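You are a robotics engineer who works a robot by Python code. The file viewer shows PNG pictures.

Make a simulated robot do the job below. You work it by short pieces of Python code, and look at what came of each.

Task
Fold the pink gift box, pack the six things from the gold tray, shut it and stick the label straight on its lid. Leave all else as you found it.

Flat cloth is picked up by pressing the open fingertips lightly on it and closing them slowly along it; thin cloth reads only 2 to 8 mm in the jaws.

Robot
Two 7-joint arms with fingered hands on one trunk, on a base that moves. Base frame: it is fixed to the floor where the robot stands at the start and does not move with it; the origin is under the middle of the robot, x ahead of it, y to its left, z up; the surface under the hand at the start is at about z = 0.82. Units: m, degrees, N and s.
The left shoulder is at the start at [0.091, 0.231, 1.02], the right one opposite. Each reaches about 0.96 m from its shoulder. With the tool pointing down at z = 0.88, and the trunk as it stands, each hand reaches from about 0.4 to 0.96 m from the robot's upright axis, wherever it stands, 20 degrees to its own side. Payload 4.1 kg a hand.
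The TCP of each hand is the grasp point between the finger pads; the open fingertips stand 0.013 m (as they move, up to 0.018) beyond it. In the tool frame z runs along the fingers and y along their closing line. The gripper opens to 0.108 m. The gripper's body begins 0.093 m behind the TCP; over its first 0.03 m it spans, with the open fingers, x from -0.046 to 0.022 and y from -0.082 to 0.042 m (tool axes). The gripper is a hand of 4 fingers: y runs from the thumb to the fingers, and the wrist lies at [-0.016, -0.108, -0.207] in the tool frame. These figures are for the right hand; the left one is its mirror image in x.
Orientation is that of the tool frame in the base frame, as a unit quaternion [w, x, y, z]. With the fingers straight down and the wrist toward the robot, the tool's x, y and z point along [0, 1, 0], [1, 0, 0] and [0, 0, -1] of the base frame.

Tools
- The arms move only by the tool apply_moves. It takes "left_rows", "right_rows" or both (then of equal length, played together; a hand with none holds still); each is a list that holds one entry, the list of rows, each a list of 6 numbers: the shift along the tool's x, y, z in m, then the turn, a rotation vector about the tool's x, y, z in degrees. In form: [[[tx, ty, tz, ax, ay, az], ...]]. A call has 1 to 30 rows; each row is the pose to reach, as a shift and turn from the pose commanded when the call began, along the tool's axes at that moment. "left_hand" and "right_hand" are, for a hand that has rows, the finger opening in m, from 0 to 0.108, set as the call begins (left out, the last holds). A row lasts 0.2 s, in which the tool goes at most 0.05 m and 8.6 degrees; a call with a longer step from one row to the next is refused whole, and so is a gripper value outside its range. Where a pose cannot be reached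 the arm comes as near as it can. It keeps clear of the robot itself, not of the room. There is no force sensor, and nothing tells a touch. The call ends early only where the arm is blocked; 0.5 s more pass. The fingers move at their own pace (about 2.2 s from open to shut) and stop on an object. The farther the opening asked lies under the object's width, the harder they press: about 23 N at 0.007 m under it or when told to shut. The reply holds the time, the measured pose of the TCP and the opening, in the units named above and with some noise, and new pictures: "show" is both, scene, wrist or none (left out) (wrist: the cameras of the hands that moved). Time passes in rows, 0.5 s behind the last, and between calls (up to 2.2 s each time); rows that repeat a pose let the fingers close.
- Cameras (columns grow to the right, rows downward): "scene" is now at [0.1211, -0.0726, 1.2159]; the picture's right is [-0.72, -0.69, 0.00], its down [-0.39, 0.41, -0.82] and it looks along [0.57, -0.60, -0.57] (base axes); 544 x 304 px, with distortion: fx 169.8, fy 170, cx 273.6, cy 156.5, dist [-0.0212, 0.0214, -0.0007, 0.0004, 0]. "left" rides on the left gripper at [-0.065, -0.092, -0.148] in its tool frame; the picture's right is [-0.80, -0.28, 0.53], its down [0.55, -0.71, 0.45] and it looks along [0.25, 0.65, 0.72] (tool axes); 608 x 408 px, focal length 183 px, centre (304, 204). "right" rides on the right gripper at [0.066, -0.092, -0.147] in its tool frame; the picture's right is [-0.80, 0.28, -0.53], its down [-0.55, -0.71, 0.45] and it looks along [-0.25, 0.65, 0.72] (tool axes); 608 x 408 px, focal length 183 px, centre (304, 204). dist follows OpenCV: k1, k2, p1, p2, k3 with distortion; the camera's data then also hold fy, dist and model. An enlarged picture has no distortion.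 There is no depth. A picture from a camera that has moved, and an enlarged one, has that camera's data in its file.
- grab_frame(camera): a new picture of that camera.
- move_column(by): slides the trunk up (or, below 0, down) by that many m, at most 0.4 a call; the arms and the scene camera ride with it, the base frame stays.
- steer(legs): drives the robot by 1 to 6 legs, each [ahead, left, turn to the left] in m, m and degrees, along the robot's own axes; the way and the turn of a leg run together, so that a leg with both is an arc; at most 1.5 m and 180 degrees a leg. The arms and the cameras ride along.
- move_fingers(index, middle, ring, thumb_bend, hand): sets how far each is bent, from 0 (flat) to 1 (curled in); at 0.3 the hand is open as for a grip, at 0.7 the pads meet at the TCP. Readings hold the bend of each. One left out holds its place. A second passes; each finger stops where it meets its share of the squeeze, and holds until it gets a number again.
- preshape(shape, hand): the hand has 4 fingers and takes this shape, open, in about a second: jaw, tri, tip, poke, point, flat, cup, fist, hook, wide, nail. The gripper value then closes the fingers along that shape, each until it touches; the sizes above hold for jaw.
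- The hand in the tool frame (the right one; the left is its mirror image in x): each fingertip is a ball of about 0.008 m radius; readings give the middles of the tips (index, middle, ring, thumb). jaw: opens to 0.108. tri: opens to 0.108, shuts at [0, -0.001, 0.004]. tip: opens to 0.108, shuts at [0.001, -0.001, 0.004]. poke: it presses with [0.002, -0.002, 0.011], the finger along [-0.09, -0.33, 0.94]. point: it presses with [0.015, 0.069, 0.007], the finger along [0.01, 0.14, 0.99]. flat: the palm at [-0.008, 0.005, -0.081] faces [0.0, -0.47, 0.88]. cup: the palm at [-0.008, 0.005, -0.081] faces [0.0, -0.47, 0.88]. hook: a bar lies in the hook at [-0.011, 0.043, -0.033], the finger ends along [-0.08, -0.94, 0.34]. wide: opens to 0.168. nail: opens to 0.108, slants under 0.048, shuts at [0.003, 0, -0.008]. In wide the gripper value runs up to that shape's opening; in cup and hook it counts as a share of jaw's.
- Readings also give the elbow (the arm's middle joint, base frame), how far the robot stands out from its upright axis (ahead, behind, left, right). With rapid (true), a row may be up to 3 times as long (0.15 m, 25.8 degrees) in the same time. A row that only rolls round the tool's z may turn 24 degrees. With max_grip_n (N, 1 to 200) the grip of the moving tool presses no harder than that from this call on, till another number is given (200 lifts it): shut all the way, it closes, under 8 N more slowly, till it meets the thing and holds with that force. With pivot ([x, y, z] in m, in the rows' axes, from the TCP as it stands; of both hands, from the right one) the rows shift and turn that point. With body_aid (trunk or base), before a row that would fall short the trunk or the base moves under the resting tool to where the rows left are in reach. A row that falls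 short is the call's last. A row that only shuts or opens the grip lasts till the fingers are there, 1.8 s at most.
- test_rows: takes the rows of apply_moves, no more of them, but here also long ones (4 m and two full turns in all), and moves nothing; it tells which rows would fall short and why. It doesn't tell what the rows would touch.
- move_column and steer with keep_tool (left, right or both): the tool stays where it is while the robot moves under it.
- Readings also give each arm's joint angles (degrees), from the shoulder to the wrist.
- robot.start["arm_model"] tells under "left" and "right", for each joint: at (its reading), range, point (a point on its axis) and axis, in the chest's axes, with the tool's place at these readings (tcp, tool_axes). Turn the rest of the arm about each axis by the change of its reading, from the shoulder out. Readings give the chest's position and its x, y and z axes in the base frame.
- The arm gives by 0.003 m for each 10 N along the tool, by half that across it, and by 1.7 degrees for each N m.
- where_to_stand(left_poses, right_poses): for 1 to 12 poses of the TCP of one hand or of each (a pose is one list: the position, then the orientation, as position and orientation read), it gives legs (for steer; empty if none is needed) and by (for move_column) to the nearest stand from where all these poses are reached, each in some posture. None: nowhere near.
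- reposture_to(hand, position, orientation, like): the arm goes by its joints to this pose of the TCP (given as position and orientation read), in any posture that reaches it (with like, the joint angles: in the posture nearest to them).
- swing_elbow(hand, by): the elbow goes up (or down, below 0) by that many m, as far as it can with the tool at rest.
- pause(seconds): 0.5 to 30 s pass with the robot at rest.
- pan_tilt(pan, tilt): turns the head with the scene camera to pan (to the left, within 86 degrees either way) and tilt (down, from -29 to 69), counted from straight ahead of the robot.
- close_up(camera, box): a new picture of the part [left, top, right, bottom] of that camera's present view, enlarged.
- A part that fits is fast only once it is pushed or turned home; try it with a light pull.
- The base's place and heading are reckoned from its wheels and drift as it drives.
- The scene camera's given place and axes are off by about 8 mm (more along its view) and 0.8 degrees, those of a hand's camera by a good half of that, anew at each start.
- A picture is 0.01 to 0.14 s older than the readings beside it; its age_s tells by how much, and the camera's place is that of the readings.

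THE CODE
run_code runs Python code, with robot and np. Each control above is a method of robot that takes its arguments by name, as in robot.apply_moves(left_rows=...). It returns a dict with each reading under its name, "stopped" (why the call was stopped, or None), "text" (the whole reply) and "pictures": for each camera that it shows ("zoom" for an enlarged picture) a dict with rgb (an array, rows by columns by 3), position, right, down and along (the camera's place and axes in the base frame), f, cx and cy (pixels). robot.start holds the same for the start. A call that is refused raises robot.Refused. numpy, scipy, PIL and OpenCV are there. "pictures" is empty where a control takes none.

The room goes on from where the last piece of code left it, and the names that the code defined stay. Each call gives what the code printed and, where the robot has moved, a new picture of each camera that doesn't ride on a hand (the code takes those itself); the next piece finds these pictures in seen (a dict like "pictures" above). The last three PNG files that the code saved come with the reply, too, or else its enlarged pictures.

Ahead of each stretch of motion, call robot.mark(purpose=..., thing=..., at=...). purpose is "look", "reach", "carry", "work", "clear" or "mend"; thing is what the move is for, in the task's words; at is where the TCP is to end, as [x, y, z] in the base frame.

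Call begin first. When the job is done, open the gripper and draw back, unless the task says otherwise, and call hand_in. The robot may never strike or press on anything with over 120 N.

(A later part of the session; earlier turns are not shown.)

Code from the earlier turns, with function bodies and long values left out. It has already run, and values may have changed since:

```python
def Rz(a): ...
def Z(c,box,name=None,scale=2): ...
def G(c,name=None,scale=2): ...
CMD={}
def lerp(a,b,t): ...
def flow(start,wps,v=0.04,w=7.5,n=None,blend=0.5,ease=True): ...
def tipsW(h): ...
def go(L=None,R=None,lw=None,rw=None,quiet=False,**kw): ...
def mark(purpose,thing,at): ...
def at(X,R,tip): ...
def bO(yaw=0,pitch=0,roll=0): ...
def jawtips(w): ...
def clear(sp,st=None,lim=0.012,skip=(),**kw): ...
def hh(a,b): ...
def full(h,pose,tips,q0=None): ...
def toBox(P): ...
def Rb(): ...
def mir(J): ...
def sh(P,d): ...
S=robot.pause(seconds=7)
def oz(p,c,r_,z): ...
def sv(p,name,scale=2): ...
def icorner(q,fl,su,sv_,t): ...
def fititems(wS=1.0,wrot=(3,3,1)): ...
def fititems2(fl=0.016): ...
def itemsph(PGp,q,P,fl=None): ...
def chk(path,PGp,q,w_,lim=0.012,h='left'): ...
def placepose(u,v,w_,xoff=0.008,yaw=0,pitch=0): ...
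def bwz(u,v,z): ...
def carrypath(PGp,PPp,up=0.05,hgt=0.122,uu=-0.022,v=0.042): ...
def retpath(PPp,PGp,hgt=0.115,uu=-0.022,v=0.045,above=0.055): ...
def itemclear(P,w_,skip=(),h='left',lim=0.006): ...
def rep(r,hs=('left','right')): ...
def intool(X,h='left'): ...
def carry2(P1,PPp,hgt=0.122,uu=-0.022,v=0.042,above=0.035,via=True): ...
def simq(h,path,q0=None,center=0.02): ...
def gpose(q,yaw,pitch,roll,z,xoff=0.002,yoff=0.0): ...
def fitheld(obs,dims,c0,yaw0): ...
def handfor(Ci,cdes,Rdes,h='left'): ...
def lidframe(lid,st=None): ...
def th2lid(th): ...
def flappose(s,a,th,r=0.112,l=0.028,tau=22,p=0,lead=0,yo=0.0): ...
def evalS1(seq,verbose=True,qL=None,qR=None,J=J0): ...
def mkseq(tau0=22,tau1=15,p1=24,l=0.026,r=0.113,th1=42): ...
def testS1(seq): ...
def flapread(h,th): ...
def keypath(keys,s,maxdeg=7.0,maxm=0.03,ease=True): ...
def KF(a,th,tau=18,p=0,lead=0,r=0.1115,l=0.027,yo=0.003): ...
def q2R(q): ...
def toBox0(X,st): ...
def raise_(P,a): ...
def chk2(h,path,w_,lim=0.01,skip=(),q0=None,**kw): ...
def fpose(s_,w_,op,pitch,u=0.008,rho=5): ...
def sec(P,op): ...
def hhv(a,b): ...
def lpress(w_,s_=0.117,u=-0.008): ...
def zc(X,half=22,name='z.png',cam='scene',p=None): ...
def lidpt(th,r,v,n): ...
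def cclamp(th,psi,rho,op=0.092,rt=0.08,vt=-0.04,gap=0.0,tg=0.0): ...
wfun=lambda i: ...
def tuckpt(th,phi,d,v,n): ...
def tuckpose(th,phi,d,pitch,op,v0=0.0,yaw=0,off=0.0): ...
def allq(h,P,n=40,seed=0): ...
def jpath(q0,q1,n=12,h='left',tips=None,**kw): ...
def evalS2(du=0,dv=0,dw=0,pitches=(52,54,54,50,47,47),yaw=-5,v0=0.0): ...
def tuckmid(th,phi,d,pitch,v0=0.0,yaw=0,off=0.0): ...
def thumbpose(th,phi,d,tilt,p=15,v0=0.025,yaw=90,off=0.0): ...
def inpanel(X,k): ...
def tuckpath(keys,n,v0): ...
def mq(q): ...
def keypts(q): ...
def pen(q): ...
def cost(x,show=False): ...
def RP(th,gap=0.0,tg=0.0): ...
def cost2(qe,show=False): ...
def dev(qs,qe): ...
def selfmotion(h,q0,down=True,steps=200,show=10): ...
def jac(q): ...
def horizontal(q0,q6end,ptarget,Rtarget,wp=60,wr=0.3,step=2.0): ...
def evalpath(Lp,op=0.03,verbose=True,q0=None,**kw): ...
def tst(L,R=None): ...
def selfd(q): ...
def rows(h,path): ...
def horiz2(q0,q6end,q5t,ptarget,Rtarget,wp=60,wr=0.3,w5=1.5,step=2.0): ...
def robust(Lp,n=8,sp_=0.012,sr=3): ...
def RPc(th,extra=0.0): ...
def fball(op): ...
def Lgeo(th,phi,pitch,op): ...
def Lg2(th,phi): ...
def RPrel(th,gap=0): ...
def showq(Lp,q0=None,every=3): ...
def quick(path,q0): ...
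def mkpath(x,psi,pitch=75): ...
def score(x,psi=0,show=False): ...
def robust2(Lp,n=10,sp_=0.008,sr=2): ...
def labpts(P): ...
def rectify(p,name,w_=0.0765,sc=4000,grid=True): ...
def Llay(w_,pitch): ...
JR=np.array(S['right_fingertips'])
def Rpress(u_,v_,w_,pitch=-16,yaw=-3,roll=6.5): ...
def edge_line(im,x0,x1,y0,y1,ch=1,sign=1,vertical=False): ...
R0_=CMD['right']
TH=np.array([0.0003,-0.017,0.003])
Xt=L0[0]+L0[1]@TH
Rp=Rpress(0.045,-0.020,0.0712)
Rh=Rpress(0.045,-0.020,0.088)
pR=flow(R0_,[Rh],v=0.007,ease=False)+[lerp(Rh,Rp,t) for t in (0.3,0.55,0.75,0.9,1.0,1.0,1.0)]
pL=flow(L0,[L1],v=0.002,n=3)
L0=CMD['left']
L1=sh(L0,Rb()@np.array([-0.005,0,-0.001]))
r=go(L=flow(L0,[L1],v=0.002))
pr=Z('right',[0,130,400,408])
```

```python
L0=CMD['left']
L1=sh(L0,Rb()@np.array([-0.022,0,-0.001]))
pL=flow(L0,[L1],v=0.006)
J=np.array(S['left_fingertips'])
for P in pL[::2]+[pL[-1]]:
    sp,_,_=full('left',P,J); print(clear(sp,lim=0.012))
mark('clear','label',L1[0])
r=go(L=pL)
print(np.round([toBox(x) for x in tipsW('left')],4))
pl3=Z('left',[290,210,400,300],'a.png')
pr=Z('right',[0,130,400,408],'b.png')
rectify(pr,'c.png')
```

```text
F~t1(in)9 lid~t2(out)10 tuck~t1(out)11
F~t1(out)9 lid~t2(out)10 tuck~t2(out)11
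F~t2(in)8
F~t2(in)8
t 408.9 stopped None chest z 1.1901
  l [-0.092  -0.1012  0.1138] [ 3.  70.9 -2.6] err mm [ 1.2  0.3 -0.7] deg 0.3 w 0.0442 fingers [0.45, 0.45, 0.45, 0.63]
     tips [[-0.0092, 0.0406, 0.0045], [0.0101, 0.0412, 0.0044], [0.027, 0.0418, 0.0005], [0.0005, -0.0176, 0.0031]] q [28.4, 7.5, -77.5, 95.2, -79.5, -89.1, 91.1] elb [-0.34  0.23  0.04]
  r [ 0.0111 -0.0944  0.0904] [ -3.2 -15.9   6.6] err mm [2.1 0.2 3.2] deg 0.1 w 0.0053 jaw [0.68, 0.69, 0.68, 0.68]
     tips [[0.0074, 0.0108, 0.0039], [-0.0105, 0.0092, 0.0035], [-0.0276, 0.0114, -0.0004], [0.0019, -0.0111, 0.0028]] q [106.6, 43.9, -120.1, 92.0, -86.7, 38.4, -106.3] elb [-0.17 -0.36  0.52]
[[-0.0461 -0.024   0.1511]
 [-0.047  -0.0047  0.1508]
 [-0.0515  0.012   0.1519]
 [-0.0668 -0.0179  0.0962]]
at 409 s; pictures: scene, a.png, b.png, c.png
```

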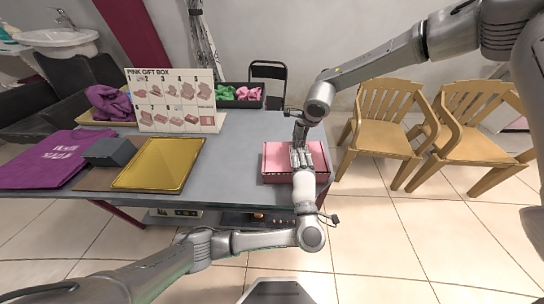

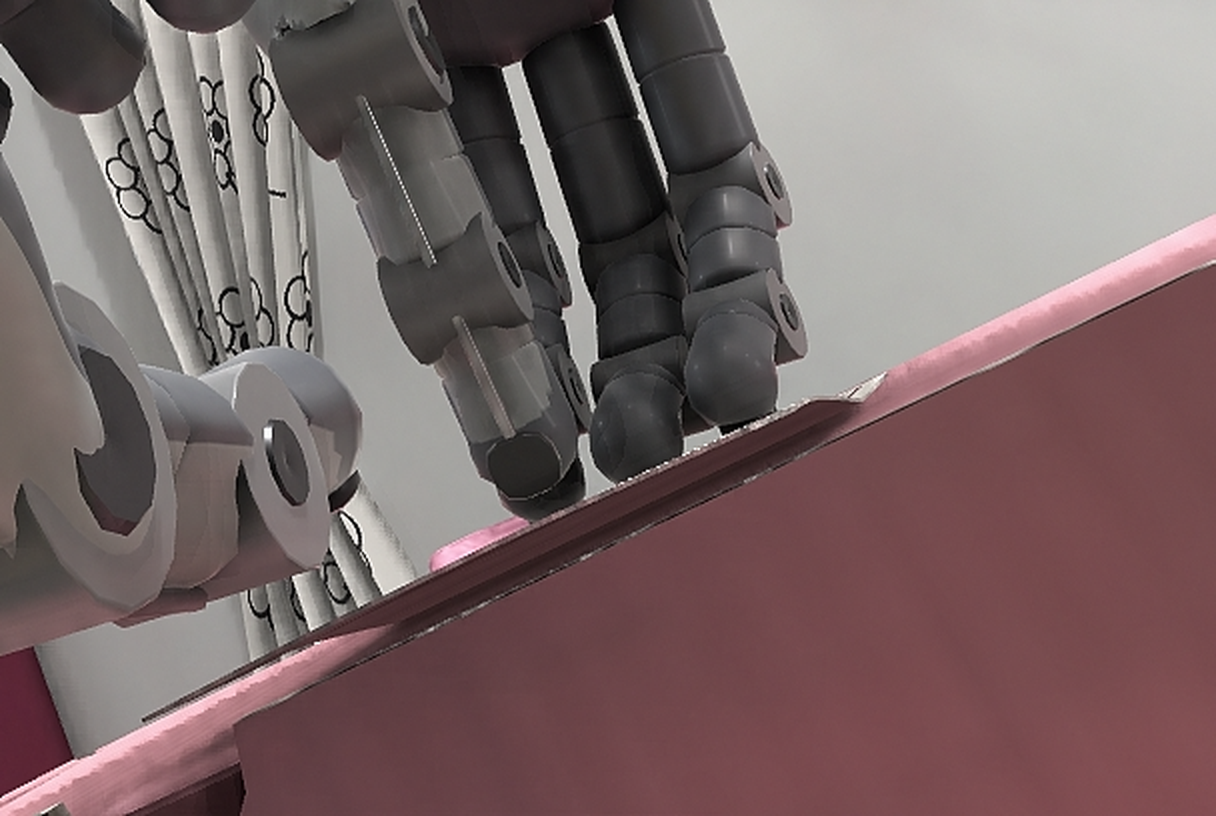

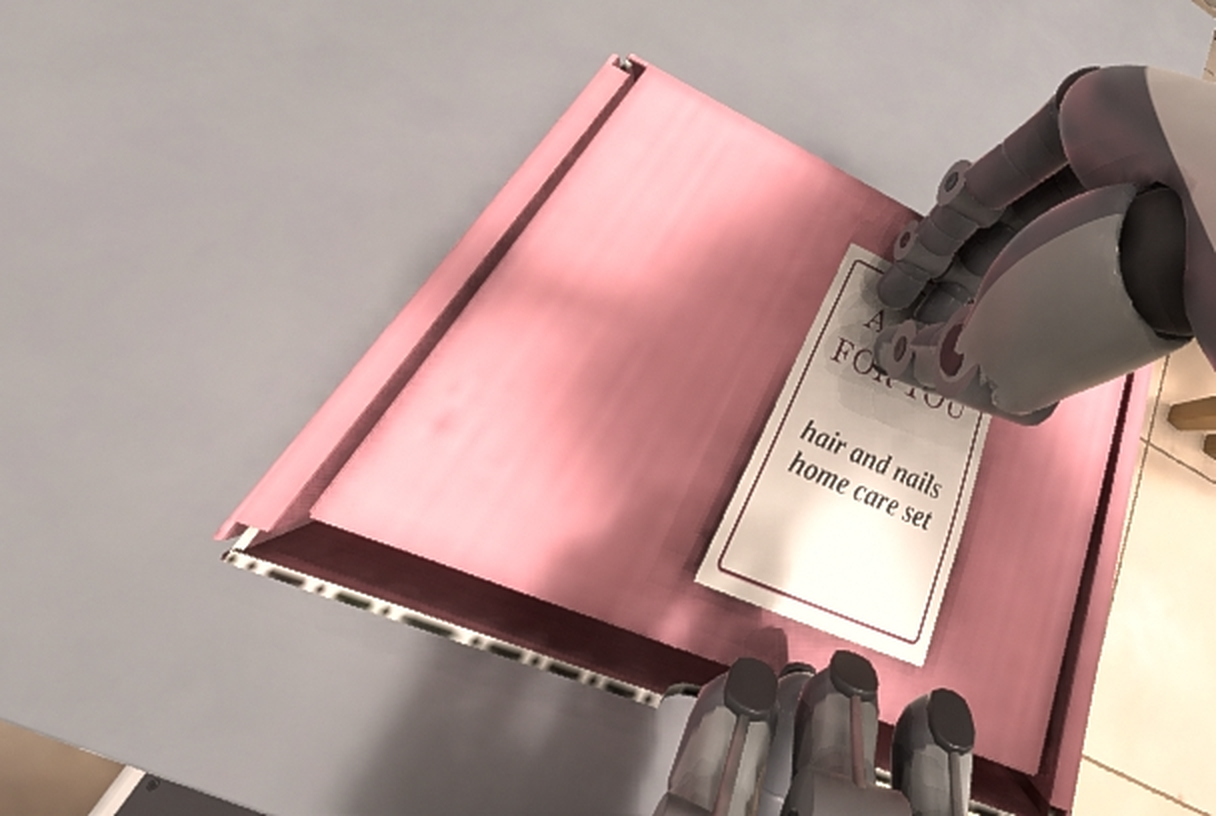

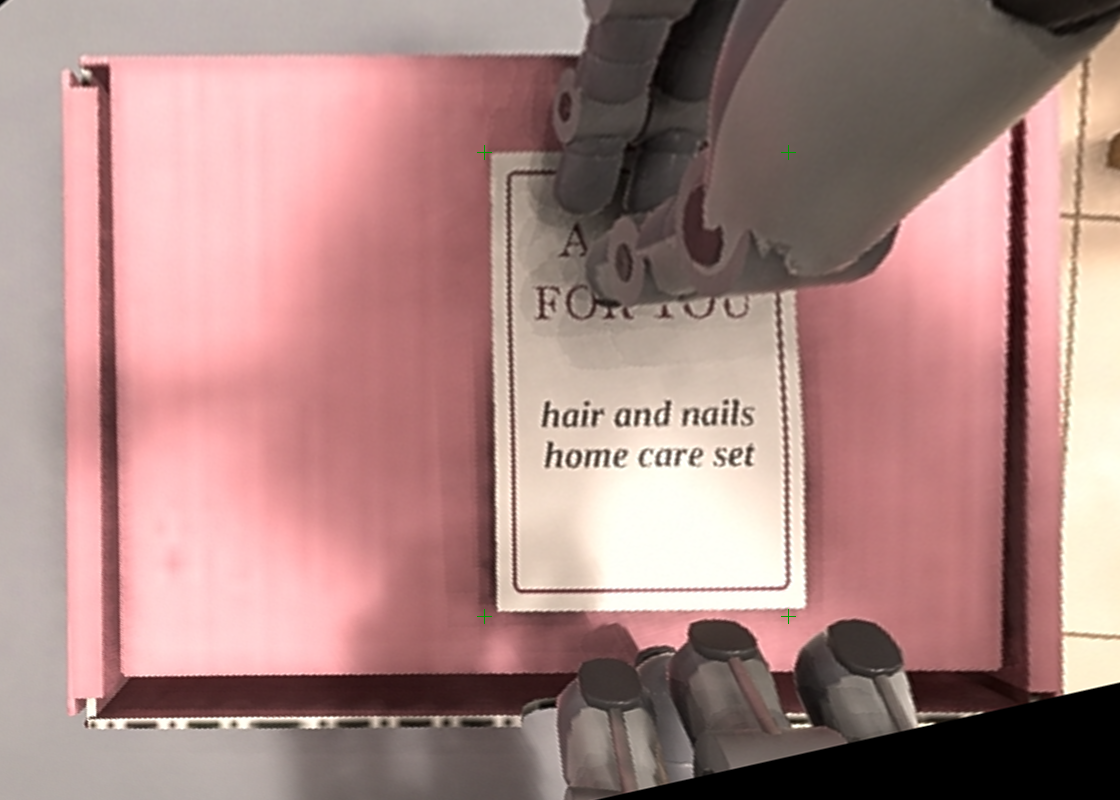

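```python
pl=G('left'); ps=Z('scene',[252,122,352,198],'a.png')
# front wall position from pictures
prr=Z('right',[0,130,400,408])
for px in [(228,558),(655,700)]:
    print('front wall top',np.round(toBox(oz(prr,px[0],px[1],0.0765)),4))
L0=CMD['left']
JL=mir(jawtips(0.006))
Rl=bO(0,74,-3)
Lb=at(bwz(-0.0925,-0.019,0.056),Rl,JL[1])
print(np.round([toBox(Lb[0]+Lb[1]@t) for t in JL],4))
W1=sh(L0,Rb()@np.array([-0.045,-0.008,-0.004]))
W2=sh(Lb,Rb()@np.array([-0.012,0,0.004]))
pL=flow(L0,[W1,W2,sh(Lb,Rb()@np.array([-0.004,0,0]))],v=0.016)
sp=chk2('left',pL,lambda i:max(0.006,0.045-0.01*i),lim=0.012)
print(tst(pL))
for v_,roll in((-0.02,3.5),(-0.009,0.5),(-0.032,6.5)):
    spR,q,e=full('right',Rpress(-0.05,v_,0.069,roll=roll),JR); print(hh(sp[-1],spR),np.round(q),e)
```

```text
front wall top [-0.0813  0.1175  0.0765]
front wall top [-0.0802  0.0112  0.0765]
[[-0.0925 -0.0376  0.057 ]
 [-0.0925 -0.019   0.056 ]
 [-0.0963 -0.0008  0.0561]
 [-0.0992 -0.0304  0.0367]]
   l 0 [-0.074 -0.019  0.114] F~t3(in)1 lid~t3(out)5 tuck~t3(out)5 
   l 1 [-0.089 -0.022  0.112] F~t3(out)8 
   l 6 [-0.108 -0.029  0.05 ] F~i8(out)10 
   l 7 [-0.103 -0.029  0.048] F~i8(out)5 
  q end [ 25.   8. -84.  86. -86. -91. 103.]
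every row is in reach
m7/t3 24 [ 114.   42. -124.  110. -100.   40.  -82.] 4.141773512849015e-06
r7/t3 26 [ 115.   38. -124.  108.  -97.   43.  -82.] 8.808538196547357e-06
m7/t3 23 [ 113.   45. -125.  111. -102.   37.  -82.] 1.314023300818153e-06
at 409 s; pictures: scene, a.png
```

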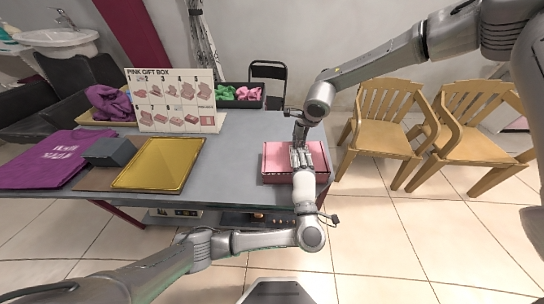

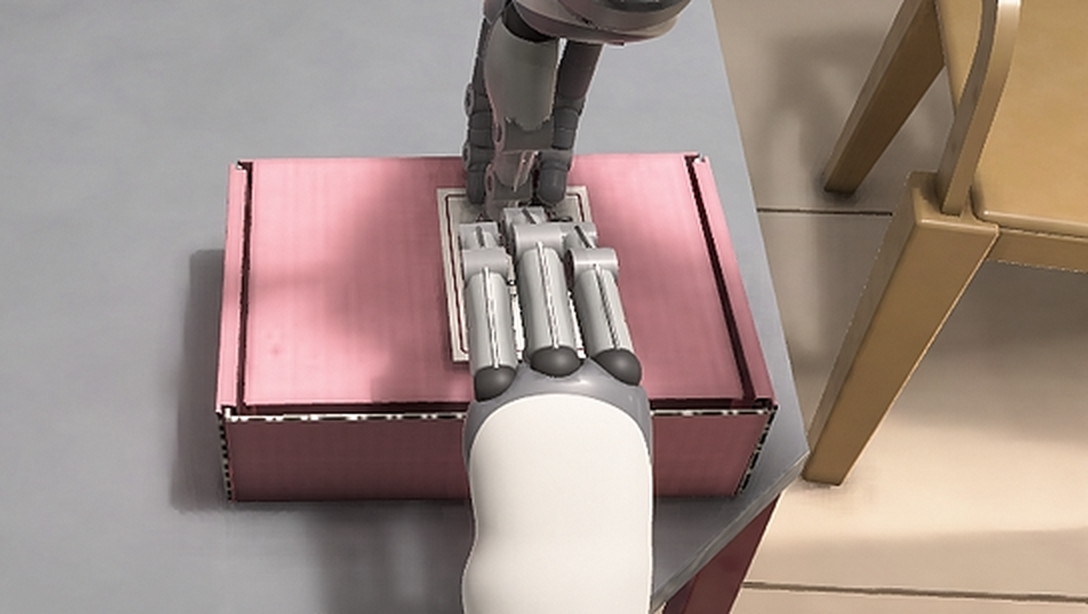

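```python
W1=sh(L0,Rb()@np.array([-0.048,-0.008,0.006]))
Lb2=sh(Lb,Rb()@np.array([-0.0015,0,0]))
pL=flow(L0,[W1,sh(Lb,Rb()@np.array([-0.016,0,0.003])),Lb2],v=0.016)
sp=chk2('left',pL,lambda i:max(0.006,0.03-0.008*i),lim=0.008)
assert 'short' not in tst(pL)
mark('reach','pink gift box',Lb2[0])
r=go(L=pL,lw=0.006)
print(np.round([toBox(x) for x in tipsW('left')],4))
pl3=Z('left',[220,170,400,290],'a.png')
pr=Z('right',[0,130,400,408],'b.png')
rectify(pr,'c.png')
```

```text
l 0 [-0.074 -0.019  0.116] F~t2(out)8 
   l 7 [-0.106 -0.029  0.049] F~i8(out)8 
   l 8 [-0.101 -0.029  0.048] F~i8(out)2 
  q end [ 25.   8. -84.  85. -86. -91. 103.]
t 411.2 stopped None chest z 1.1918
  l [-0.1287 -0.1121  0.0476] [-0.  74.  -3.1] err mm [0.1 0.8 0.1] deg 0.2 w 0.0051 wide [0.67, 0.68, 0.68, 0.68]
     tips [[-0.0094, 0.0105, 0.0047], [0.0099, 0.0106, 0.0042], [0.0291, 0.0114, -0.0002], [-0.001, -0.0113, 0.0024]] q [24.8, 7.4, -83.7, 85.7, -86.4, -91.1, 103.2] elb [-0.37  0.23  0.03]
  r [ 0.0112 -0.0943  0.0905] [ -3.2 -15.9   6.6] err mm [2.2 0.3 3.3] deg 0.1 w 0.004 jaw [0.68, 0.69, 0.68, 0.68]
     tips [[0.009, 0.0093, 0.0049], [-0.0093, 0.0102, 0.0038], [-0.0276, 0.0114, -0.0004], [0.0019, -0.0111, 0.0028]] q [106.5, 43.8, -120.2, 91.9, -86.8, 38.3, -106.3] elb [-0.17 -0.36  0.52]
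[[-0.0933 -0.0374  0.0569]
 [-0.0938 -0.0181  0.0561]
 [-0.0978  0.0012  0.057 ]
 [-0.1015 -0.0301  0.0361]]
at 411 s; pictures: scene, a.png, b.png, c.png
```

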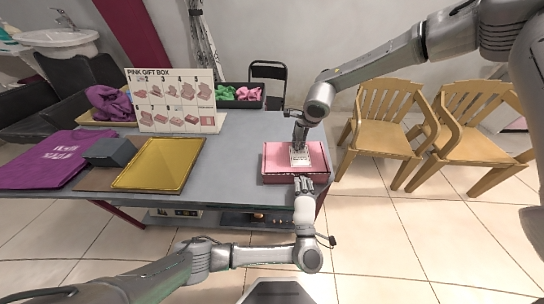

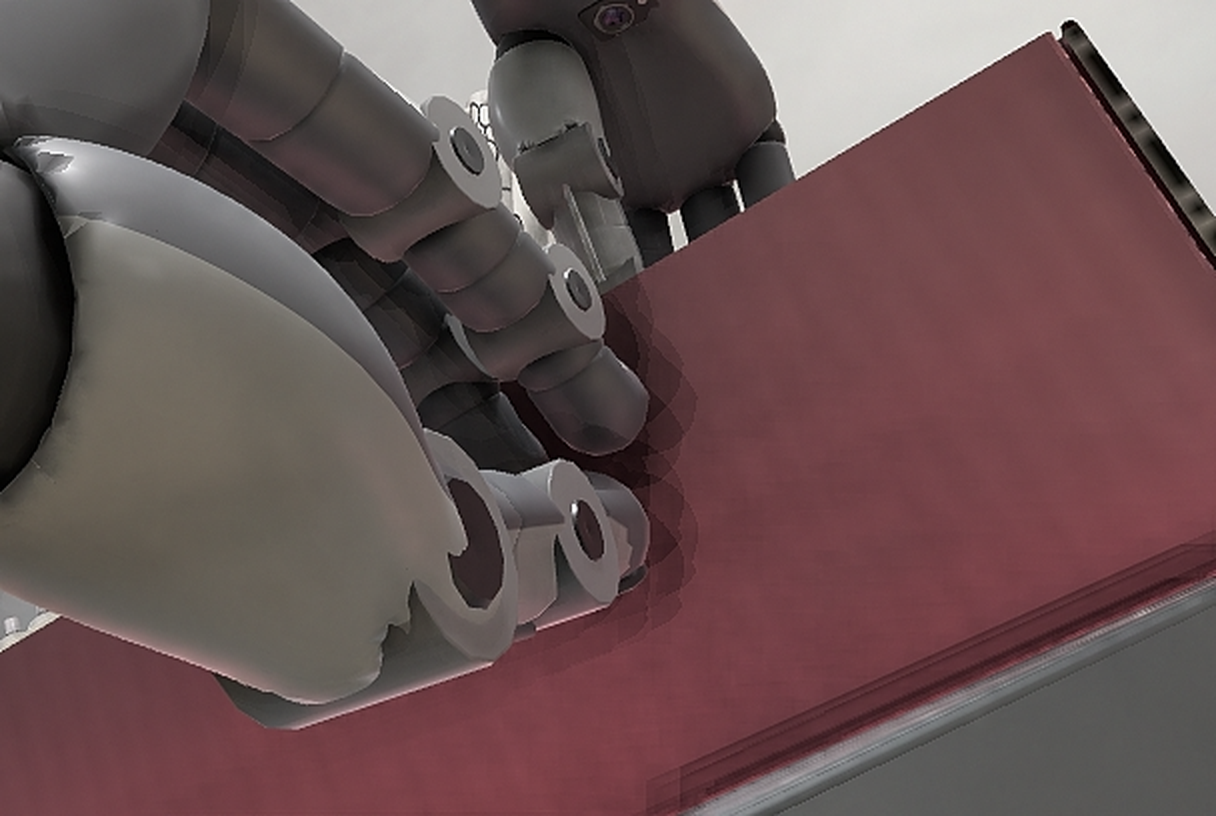

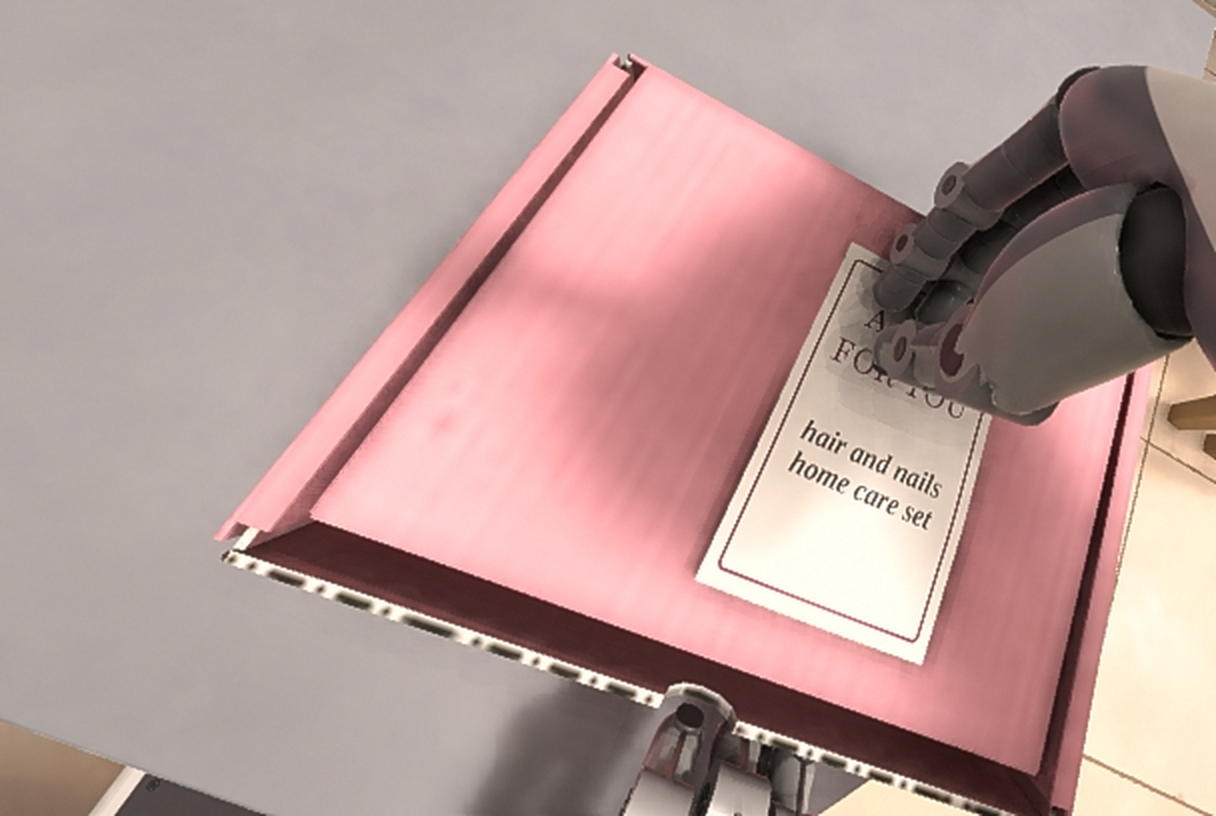

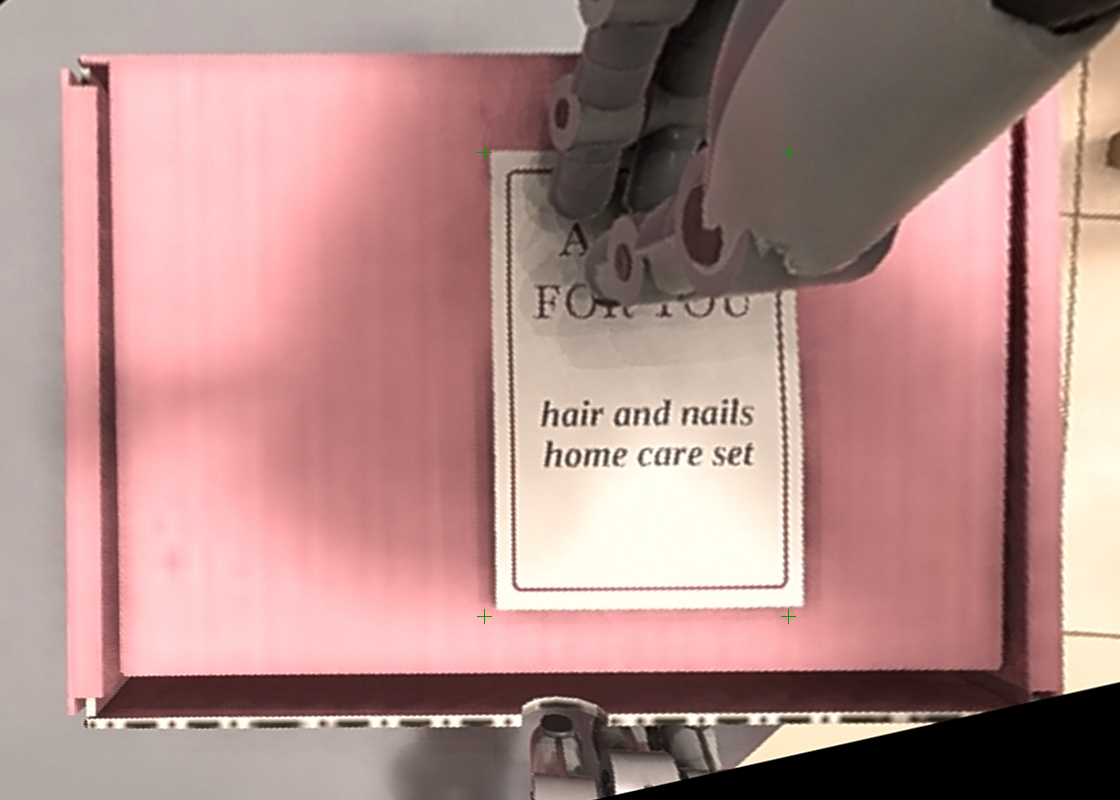

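```python
L0=CMD['left']; R0_=CMD['right']
L1=sh(L0,Rb()@np.array([0.0015,0,0]))
R1=Rpress(0.029,-0.020,0.0712,roll=4.5)
pR=flow(R0_,[R1],v=0.005)
mark('work','label',R1[0])
r=go(L=[L1],R=pR)
print(np.round([toBox(x) for x in tipsW('right')],4))
pr=Z('right',[0,130,400,408],'b.png')
rectify(pr,'c.png')
ps=Z('scene',[252,122,352,198],'a.png')
```

```text
t 412.7 stopped None chest z 1.1915
  l [-0.1271 -0.1122  0.0469] [ 0.1 73.9 -3.1] err mm [ 0.2  0.7 -0.6] deg 0.3 w 0.0064 wide [0.67, 0.68, 0.68, 0.67]
     tips [[-0.0089, 0.0109, 0.0044], [0.0099, 0.0106, 0.0042], [0.0291, 0.0114, -0.0002], [0.0, -0.0125, 0.0029]] q [24.8, 7.3, -83.7, 85.6, -86.3, -91.0, 103.3] elb [-0.37  0.23  0.03]
  r [-0.002  -0.0946  0.0919] [ -3.  -15.6   4.7] err mm [ 4.9 -0.3  5.1] deg 0.5 w 0.0039 jaw [0.68, 0.66, 0.68, 0.68]
     tips [[0.0094, 0.0104, 0.005], [-0.0097, 0.0112, 0.004], [-0.0276, 0.0114, -0.0004], [0.0019, -0.0111, 0.0028]] q [108.4, 43.1, -121.1, 94.6, -89.1, 39.6, -102.2] elb [-0.18 -0.35  0.53]
[[ 0.0351 -0.001   0.0851]
 [ 0.0352 -0.0201  0.0843]
 [ 0.0357 -0.0383  0.087 ]
 [ 0.0146 -0.0081  0.0923]]
at 413 s; pictures: scene, b.png, c.png, a.png
```

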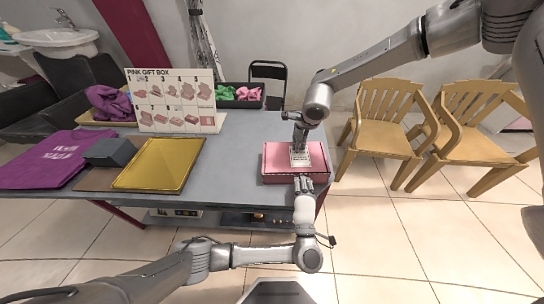

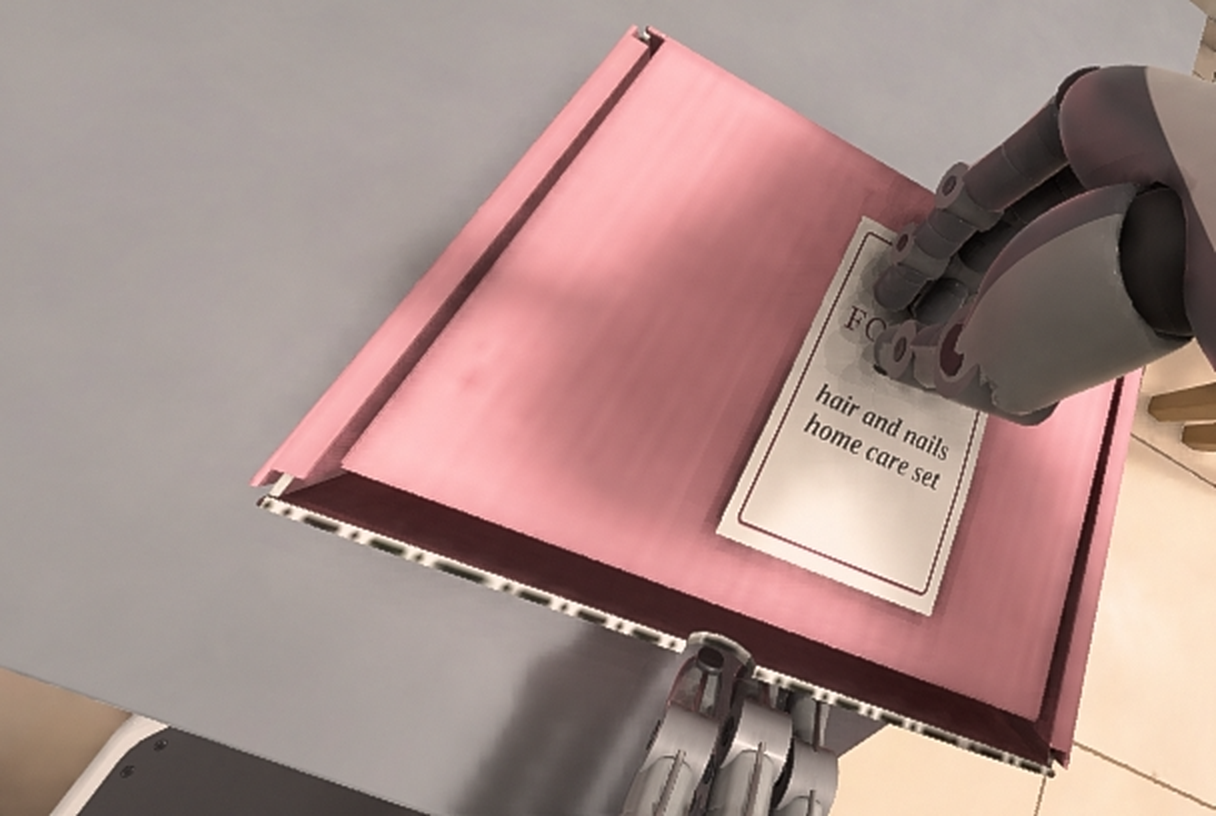

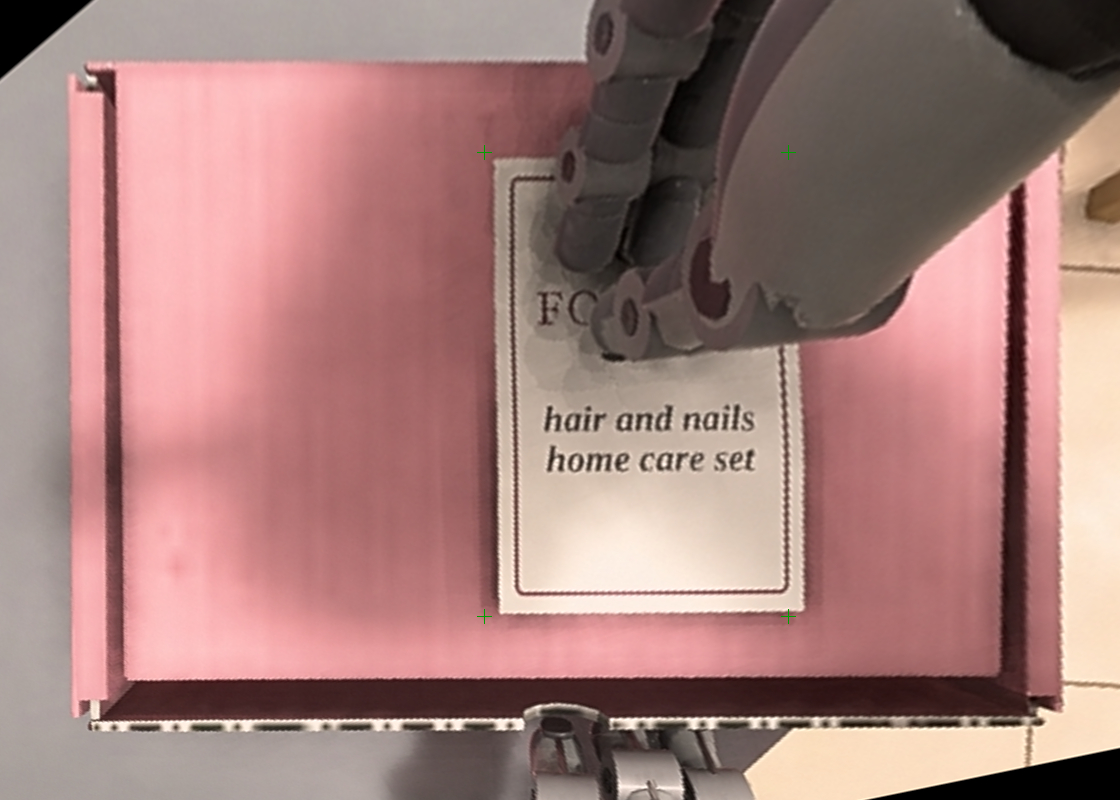

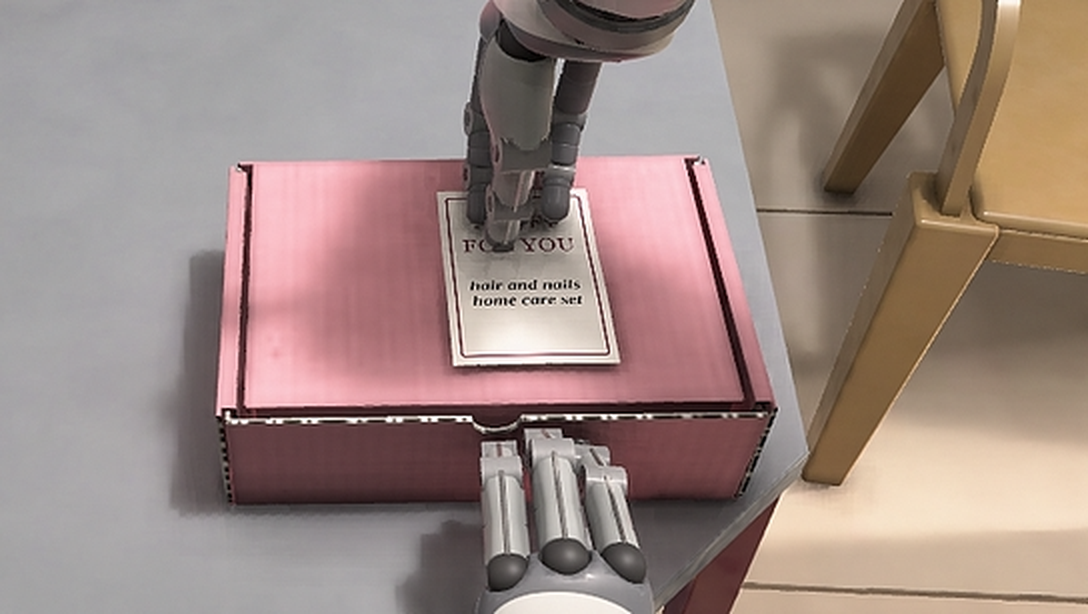

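```python
R0_=CMD['right']
R1=Rpress(-0.051,-0.020,0.0700,roll=4.5)
pR=flow(R0_,[R1],v=0.007)
mark('work','label',R1[0])
r=go(R=pR)
print(np.round([toBox(x) for x in tipsW('right')],4))
pr=Z('right',[0,100,400,378],'b.png')
rectify(pr,'c.png')
ps=Z('scene',[252,122,352,198],'a.png')
```

```text
t 415.6 stopped None chest z 1.1933
  l [-0.127  -0.1122  0.0469] [ 0.1 73.8 -3. ] err mm [ 0.3  0.6 -0.6] deg 0.3 w 0.0072 wide [0.68, 0.68, 0.68, 0.67]
     tips [[-0.0084, 0.0111, 0.0046], [0.0099, 0.0106, 0.0042], [0.0291, 0.0114, -0.0002], [0.0, -0.0125, 0.0029]] q [24.8, 7.3, -83.7, 85.3, -86.4, -91.0, 103.5] elb [-0.37  0.23  0.03]
  r [-0.0836 -0.0939  0.0872] [ -3.1 -15.7   4.7] err mm [3.3 0.1 1.6] deg 0.3 w 0.0041 jaw [0.69, 0.68, 0.68, 0.68]
     tips [[0.0086, 0.0087, 0.004], [-0.011, 0.0093, 0.0041], [-0.0276, 0.0114, -0.0004], [0.0019, -0.0111, 0.0028]] q [112.5, 43.5, -122.7, 110.2, -101.7, 40.4, -81.8] elb [-0.18 -0.35  0.56]
[[-0.0479 -0.0014  0.0817]
 [-0.0483 -0.0209  0.0799]
 [-0.0459 -0.0379  0.0822]
 [-0.0669 -0.0076  0.0877]]
at 416 s; pictures: scene, b.png, c.png, a.png
```

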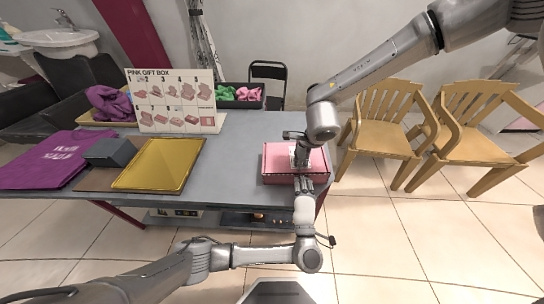

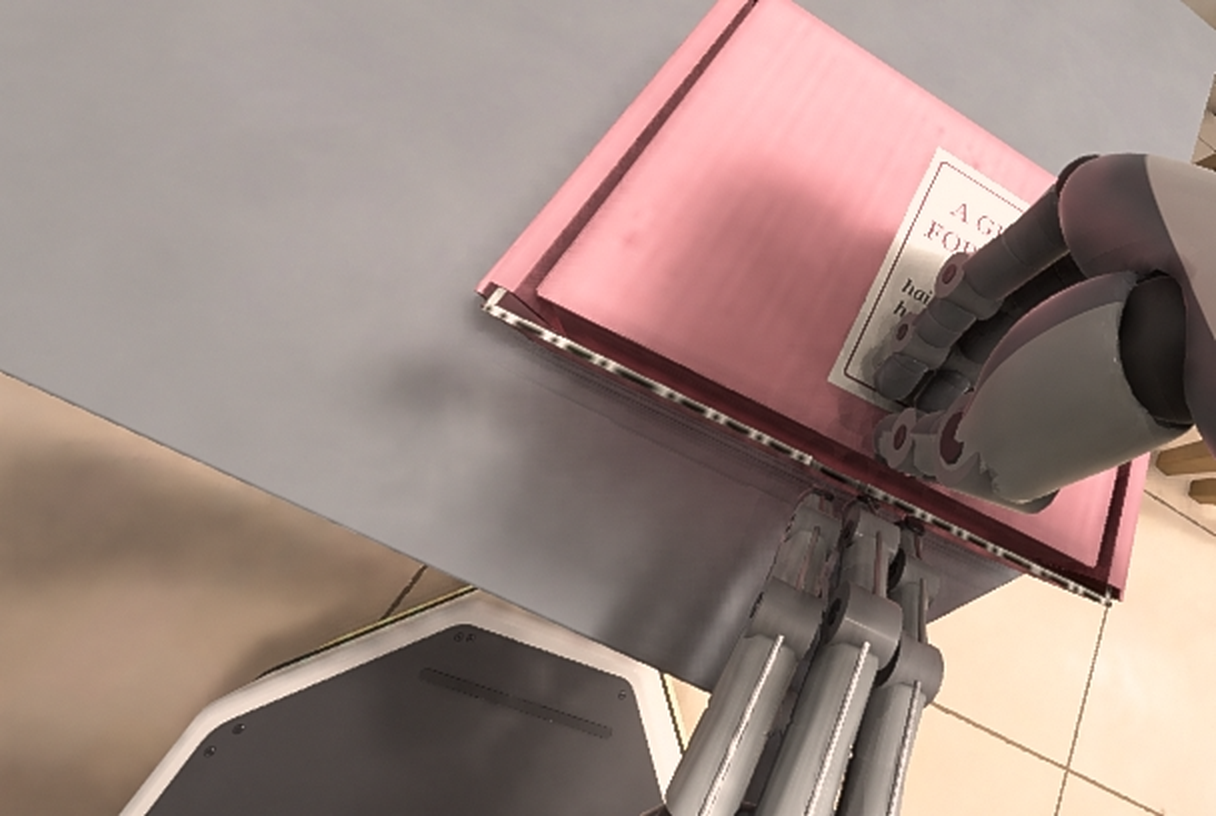

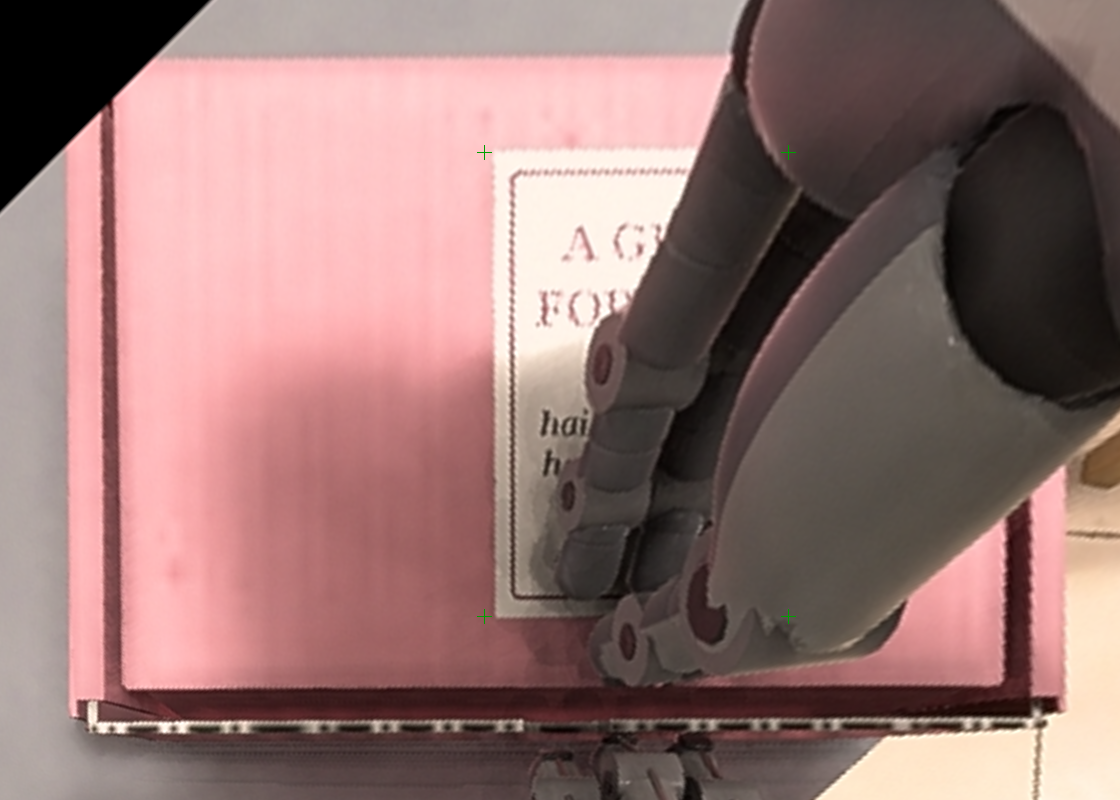

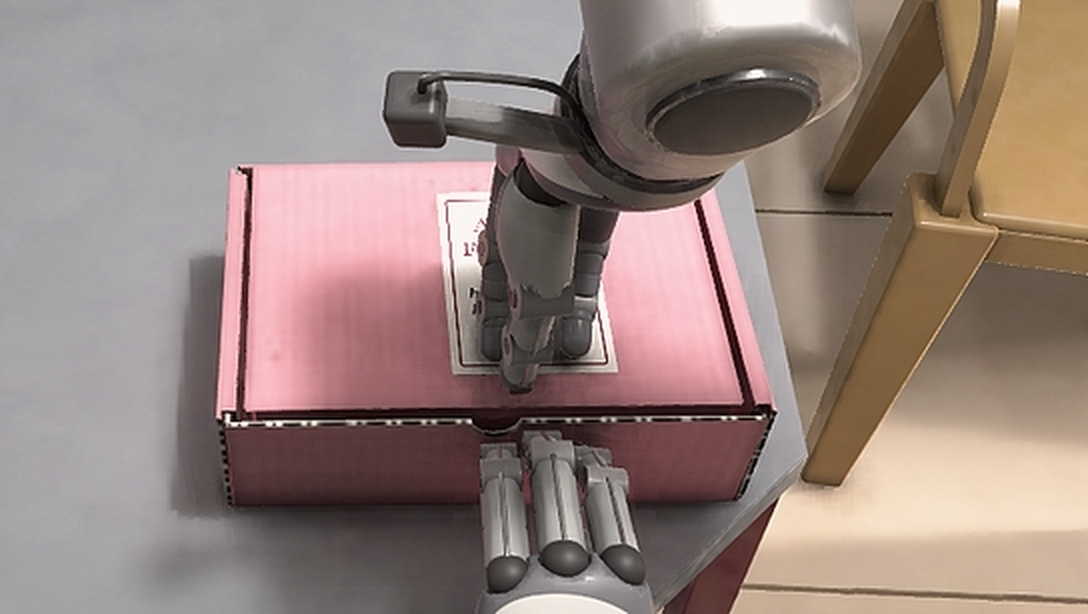

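```python
def stroke(v_,roll):
    R0_=CMD['right']
    up=sh(R0_,[0,0,0.019])
    H=Rpress(0.054,v_,0.091,roll=roll); A=Rpress(0.053,v_,0.0716,roll=roll); B_=Rpress(-0.051,v_,0.0676,roll=roll)
    p1=flow(R0_,[up,H,Rpress(0.053,v_,0.079,roll=roll)],v=0.022,w=4)
    p2=[lerp(p1[-1],A,0.6),A]
    p3=flow(A,[B_],v=0.008)
    return p1+p2+p3,B_
pR,B_=stroke(-0.0098,-1.5)
for P in (pR[-16],pR[-1]): print(np.round([toBox(P[0]+P[1]@t) for t in JR],4))
spL,_,_=full('left',CMD['left'],np.array(S['left_fingertips']))
spR,q,e=full('right',B_,JR); print(len(pR),hh(spL,spR),np.round(q),e, clear(spR,lim=0.004))
t_=robot.test_rows(right_rows=rows('right',pR))['text']; print(t_.split('\n')[0])
assert 'short' not in t_
mark('work','label',B_[0])
r=go(R=pR)
print(np.round([toBox(x) for x in tipsW('right')],4))
pr=Z('right',[0,100,400,378],'b.png')
ps=Z('scene',[252,122,352,198],'a.png')
```

```text
[[ 0.0531  0.0084  0.0784]
 [ 0.053  -0.0098  0.0796]
 [ 0.054  -0.0265  0.0841]
 [ 0.0338  0.0032  0.0865]]
[[-0.0509  0.0084  0.0744]
 [-0.051  -0.0098  0.0756]
 [-0.05   -0.0265  0.0801]
 [-0.0702  0.0032  0.0825]]
25 r7/t3 20 [ 114.   38. -123.  108.  -98.   46.  -82.] 1.7648960154751463e-05 lid~i8(out)-9 tuck~t3(in)0
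every row is in reach
t 420.9 stopped None chest z 1.1902
  l [-0.127  -0.1121  0.0469] [ 0.1 73.9 -3.1] err mm [ 0.3  0.8 -0.6] deg 0.3 w 0.0072 wide [0.68, 0.68, 0.68, 0.67]
     tips [[-0.0085, 0.0102, 0.0042], [0.0099, 0.0106, 0.0042], [0.0291, 0.0114, -0.0002], [0.0, -0.0125, 0.0029]] q [24.9, 7.4, -83.6, 85.6, -86.3, -90.9, 103.2] elb [-0.37  0.23  0.02]
  r [-0.0799 -0.083   0.088 ] [ -3.1 -15.4  -1.2] err mm [6.9 0.  5.8] deg 0.7 w 0.0041 jaw [0.68, 0.68, 0.68, 0.68]
     tips [[0.0086, 0.0105, 0.0052], [-0.011, 0.0093, 0.0041], [-0.0276, 0.0114, -0.0004], [0.0019, -0.0111, 0.0028]] q [115.0, 37.8, -123.5, 107.2, -97.2, 44.7, -83.2] elb [-0.17 -0.31  0.57]
[[-0.0428  0.0087  0.08  ]
 [-0.0446 -0.0108  0.0818]
 [-0.0423 -0.0274  0.0859]
 [-0.0633  0.0032  0.0882]]
at 421 s; pictures: scene, b.png, a.png
```

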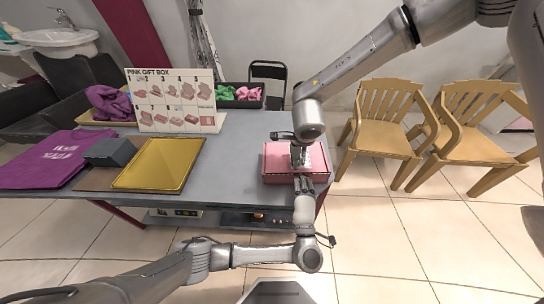

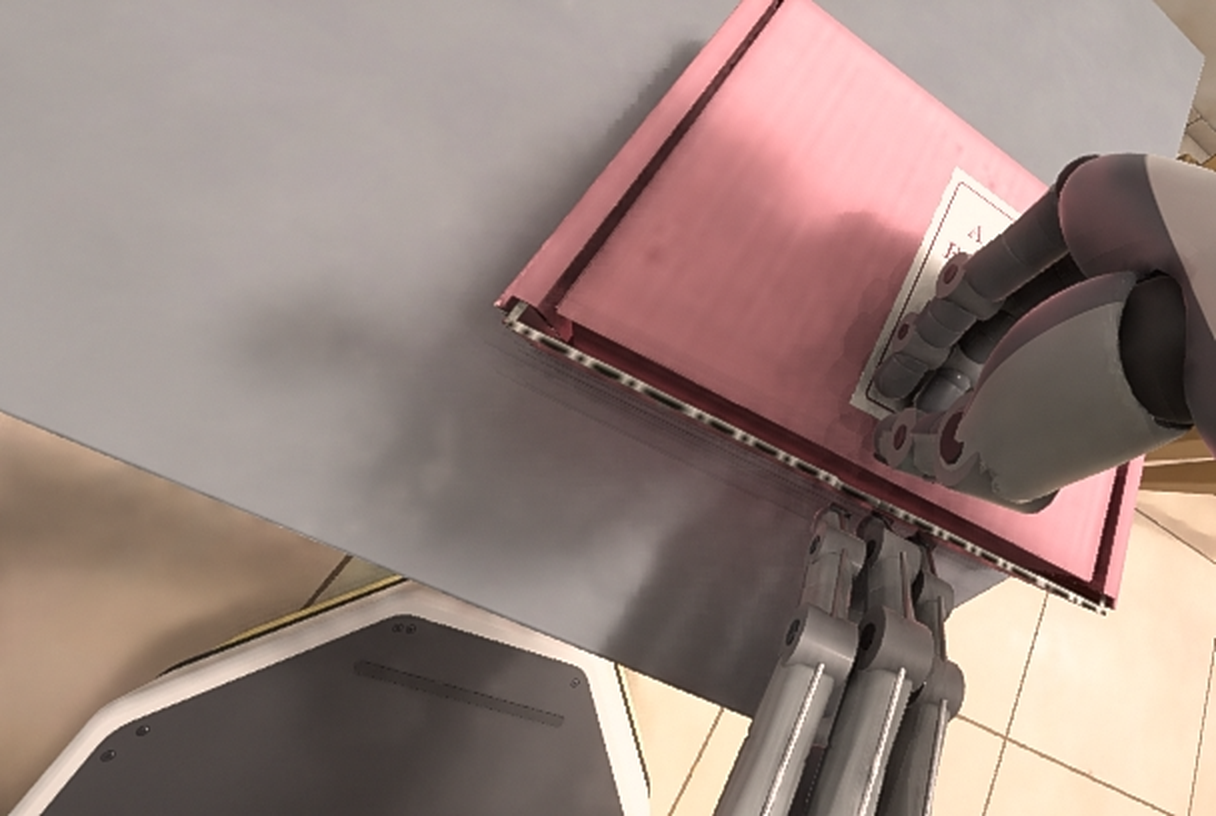

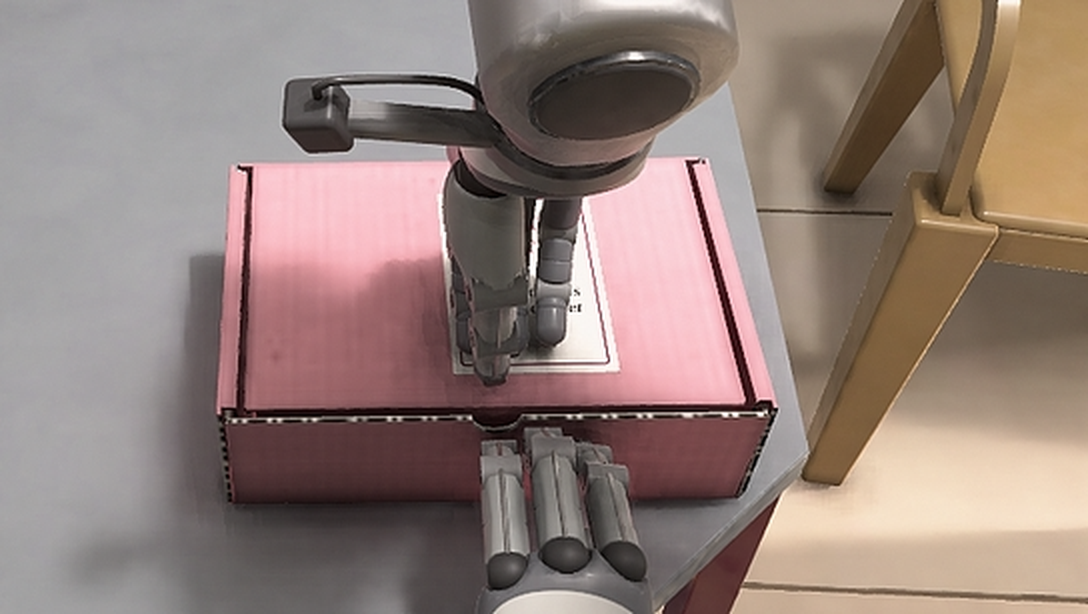

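```python
def stroke(v_,roll,dz=0.0,ue=-0.054):
    R0_=CMD['right']
    f=sh(R0_,Rb()@np.array([-0.003,0,0.0015]))
    up=sh(f,[0,0,0.019])
    H=Rpress(0.054,v_,0.092,roll=roll); A=Rpress(0.053,v_,0.0716+dz,roll=roll); B_=Rpress(ue,v_,0.0676+dz,roll=roll)
    p1=[f]+flow(f,[up,H,Rpress(0.053,v_,0.080,roll=roll)],v=0.022,w=4)
    p2=[lerp(p1[-1],A,0.6),A]
    p3=flow(A,[B_],v=0.008)
    return p1+p2+p3,B_
pR,B_=stroke(-0.0315,14.5,dz=0.0008)
for P in (pR[-16],pR[-1]): print(np.round([toBox(P[0]+P[1]@t) for t in JR],4))
spR,q,e=full('right',B_,JR); print(len(pR),hh(spL,spR),np.round(q),e, clear(spR,lim=0.004))
t_=robot.test_rows(right_rows=rows('right',pR))['text']; print(t_.split('\n')[0])
```

```text
[[ 0.0531 -0.0137  0.0843]
 [ 0.053  -0.0315  0.0804]
 [ 0.054  -0.0488  0.0801]
 [ 0.0337 -0.0209  0.0904]]
[[-0.0539 -0.0137  0.0803]
 [-0.054  -0.0315  0.0764]
 [-0.053  -0.0488  0.0761]
 [-0.0733 -0.0209  0.0864]]
26 m7/t3 17 [ 111.   51. -124.  114. -108.   31.  -78.] 0.00026562152047190414 lid~r8(out)-7
every row is in reach
at 421 s; pictures: scene
```

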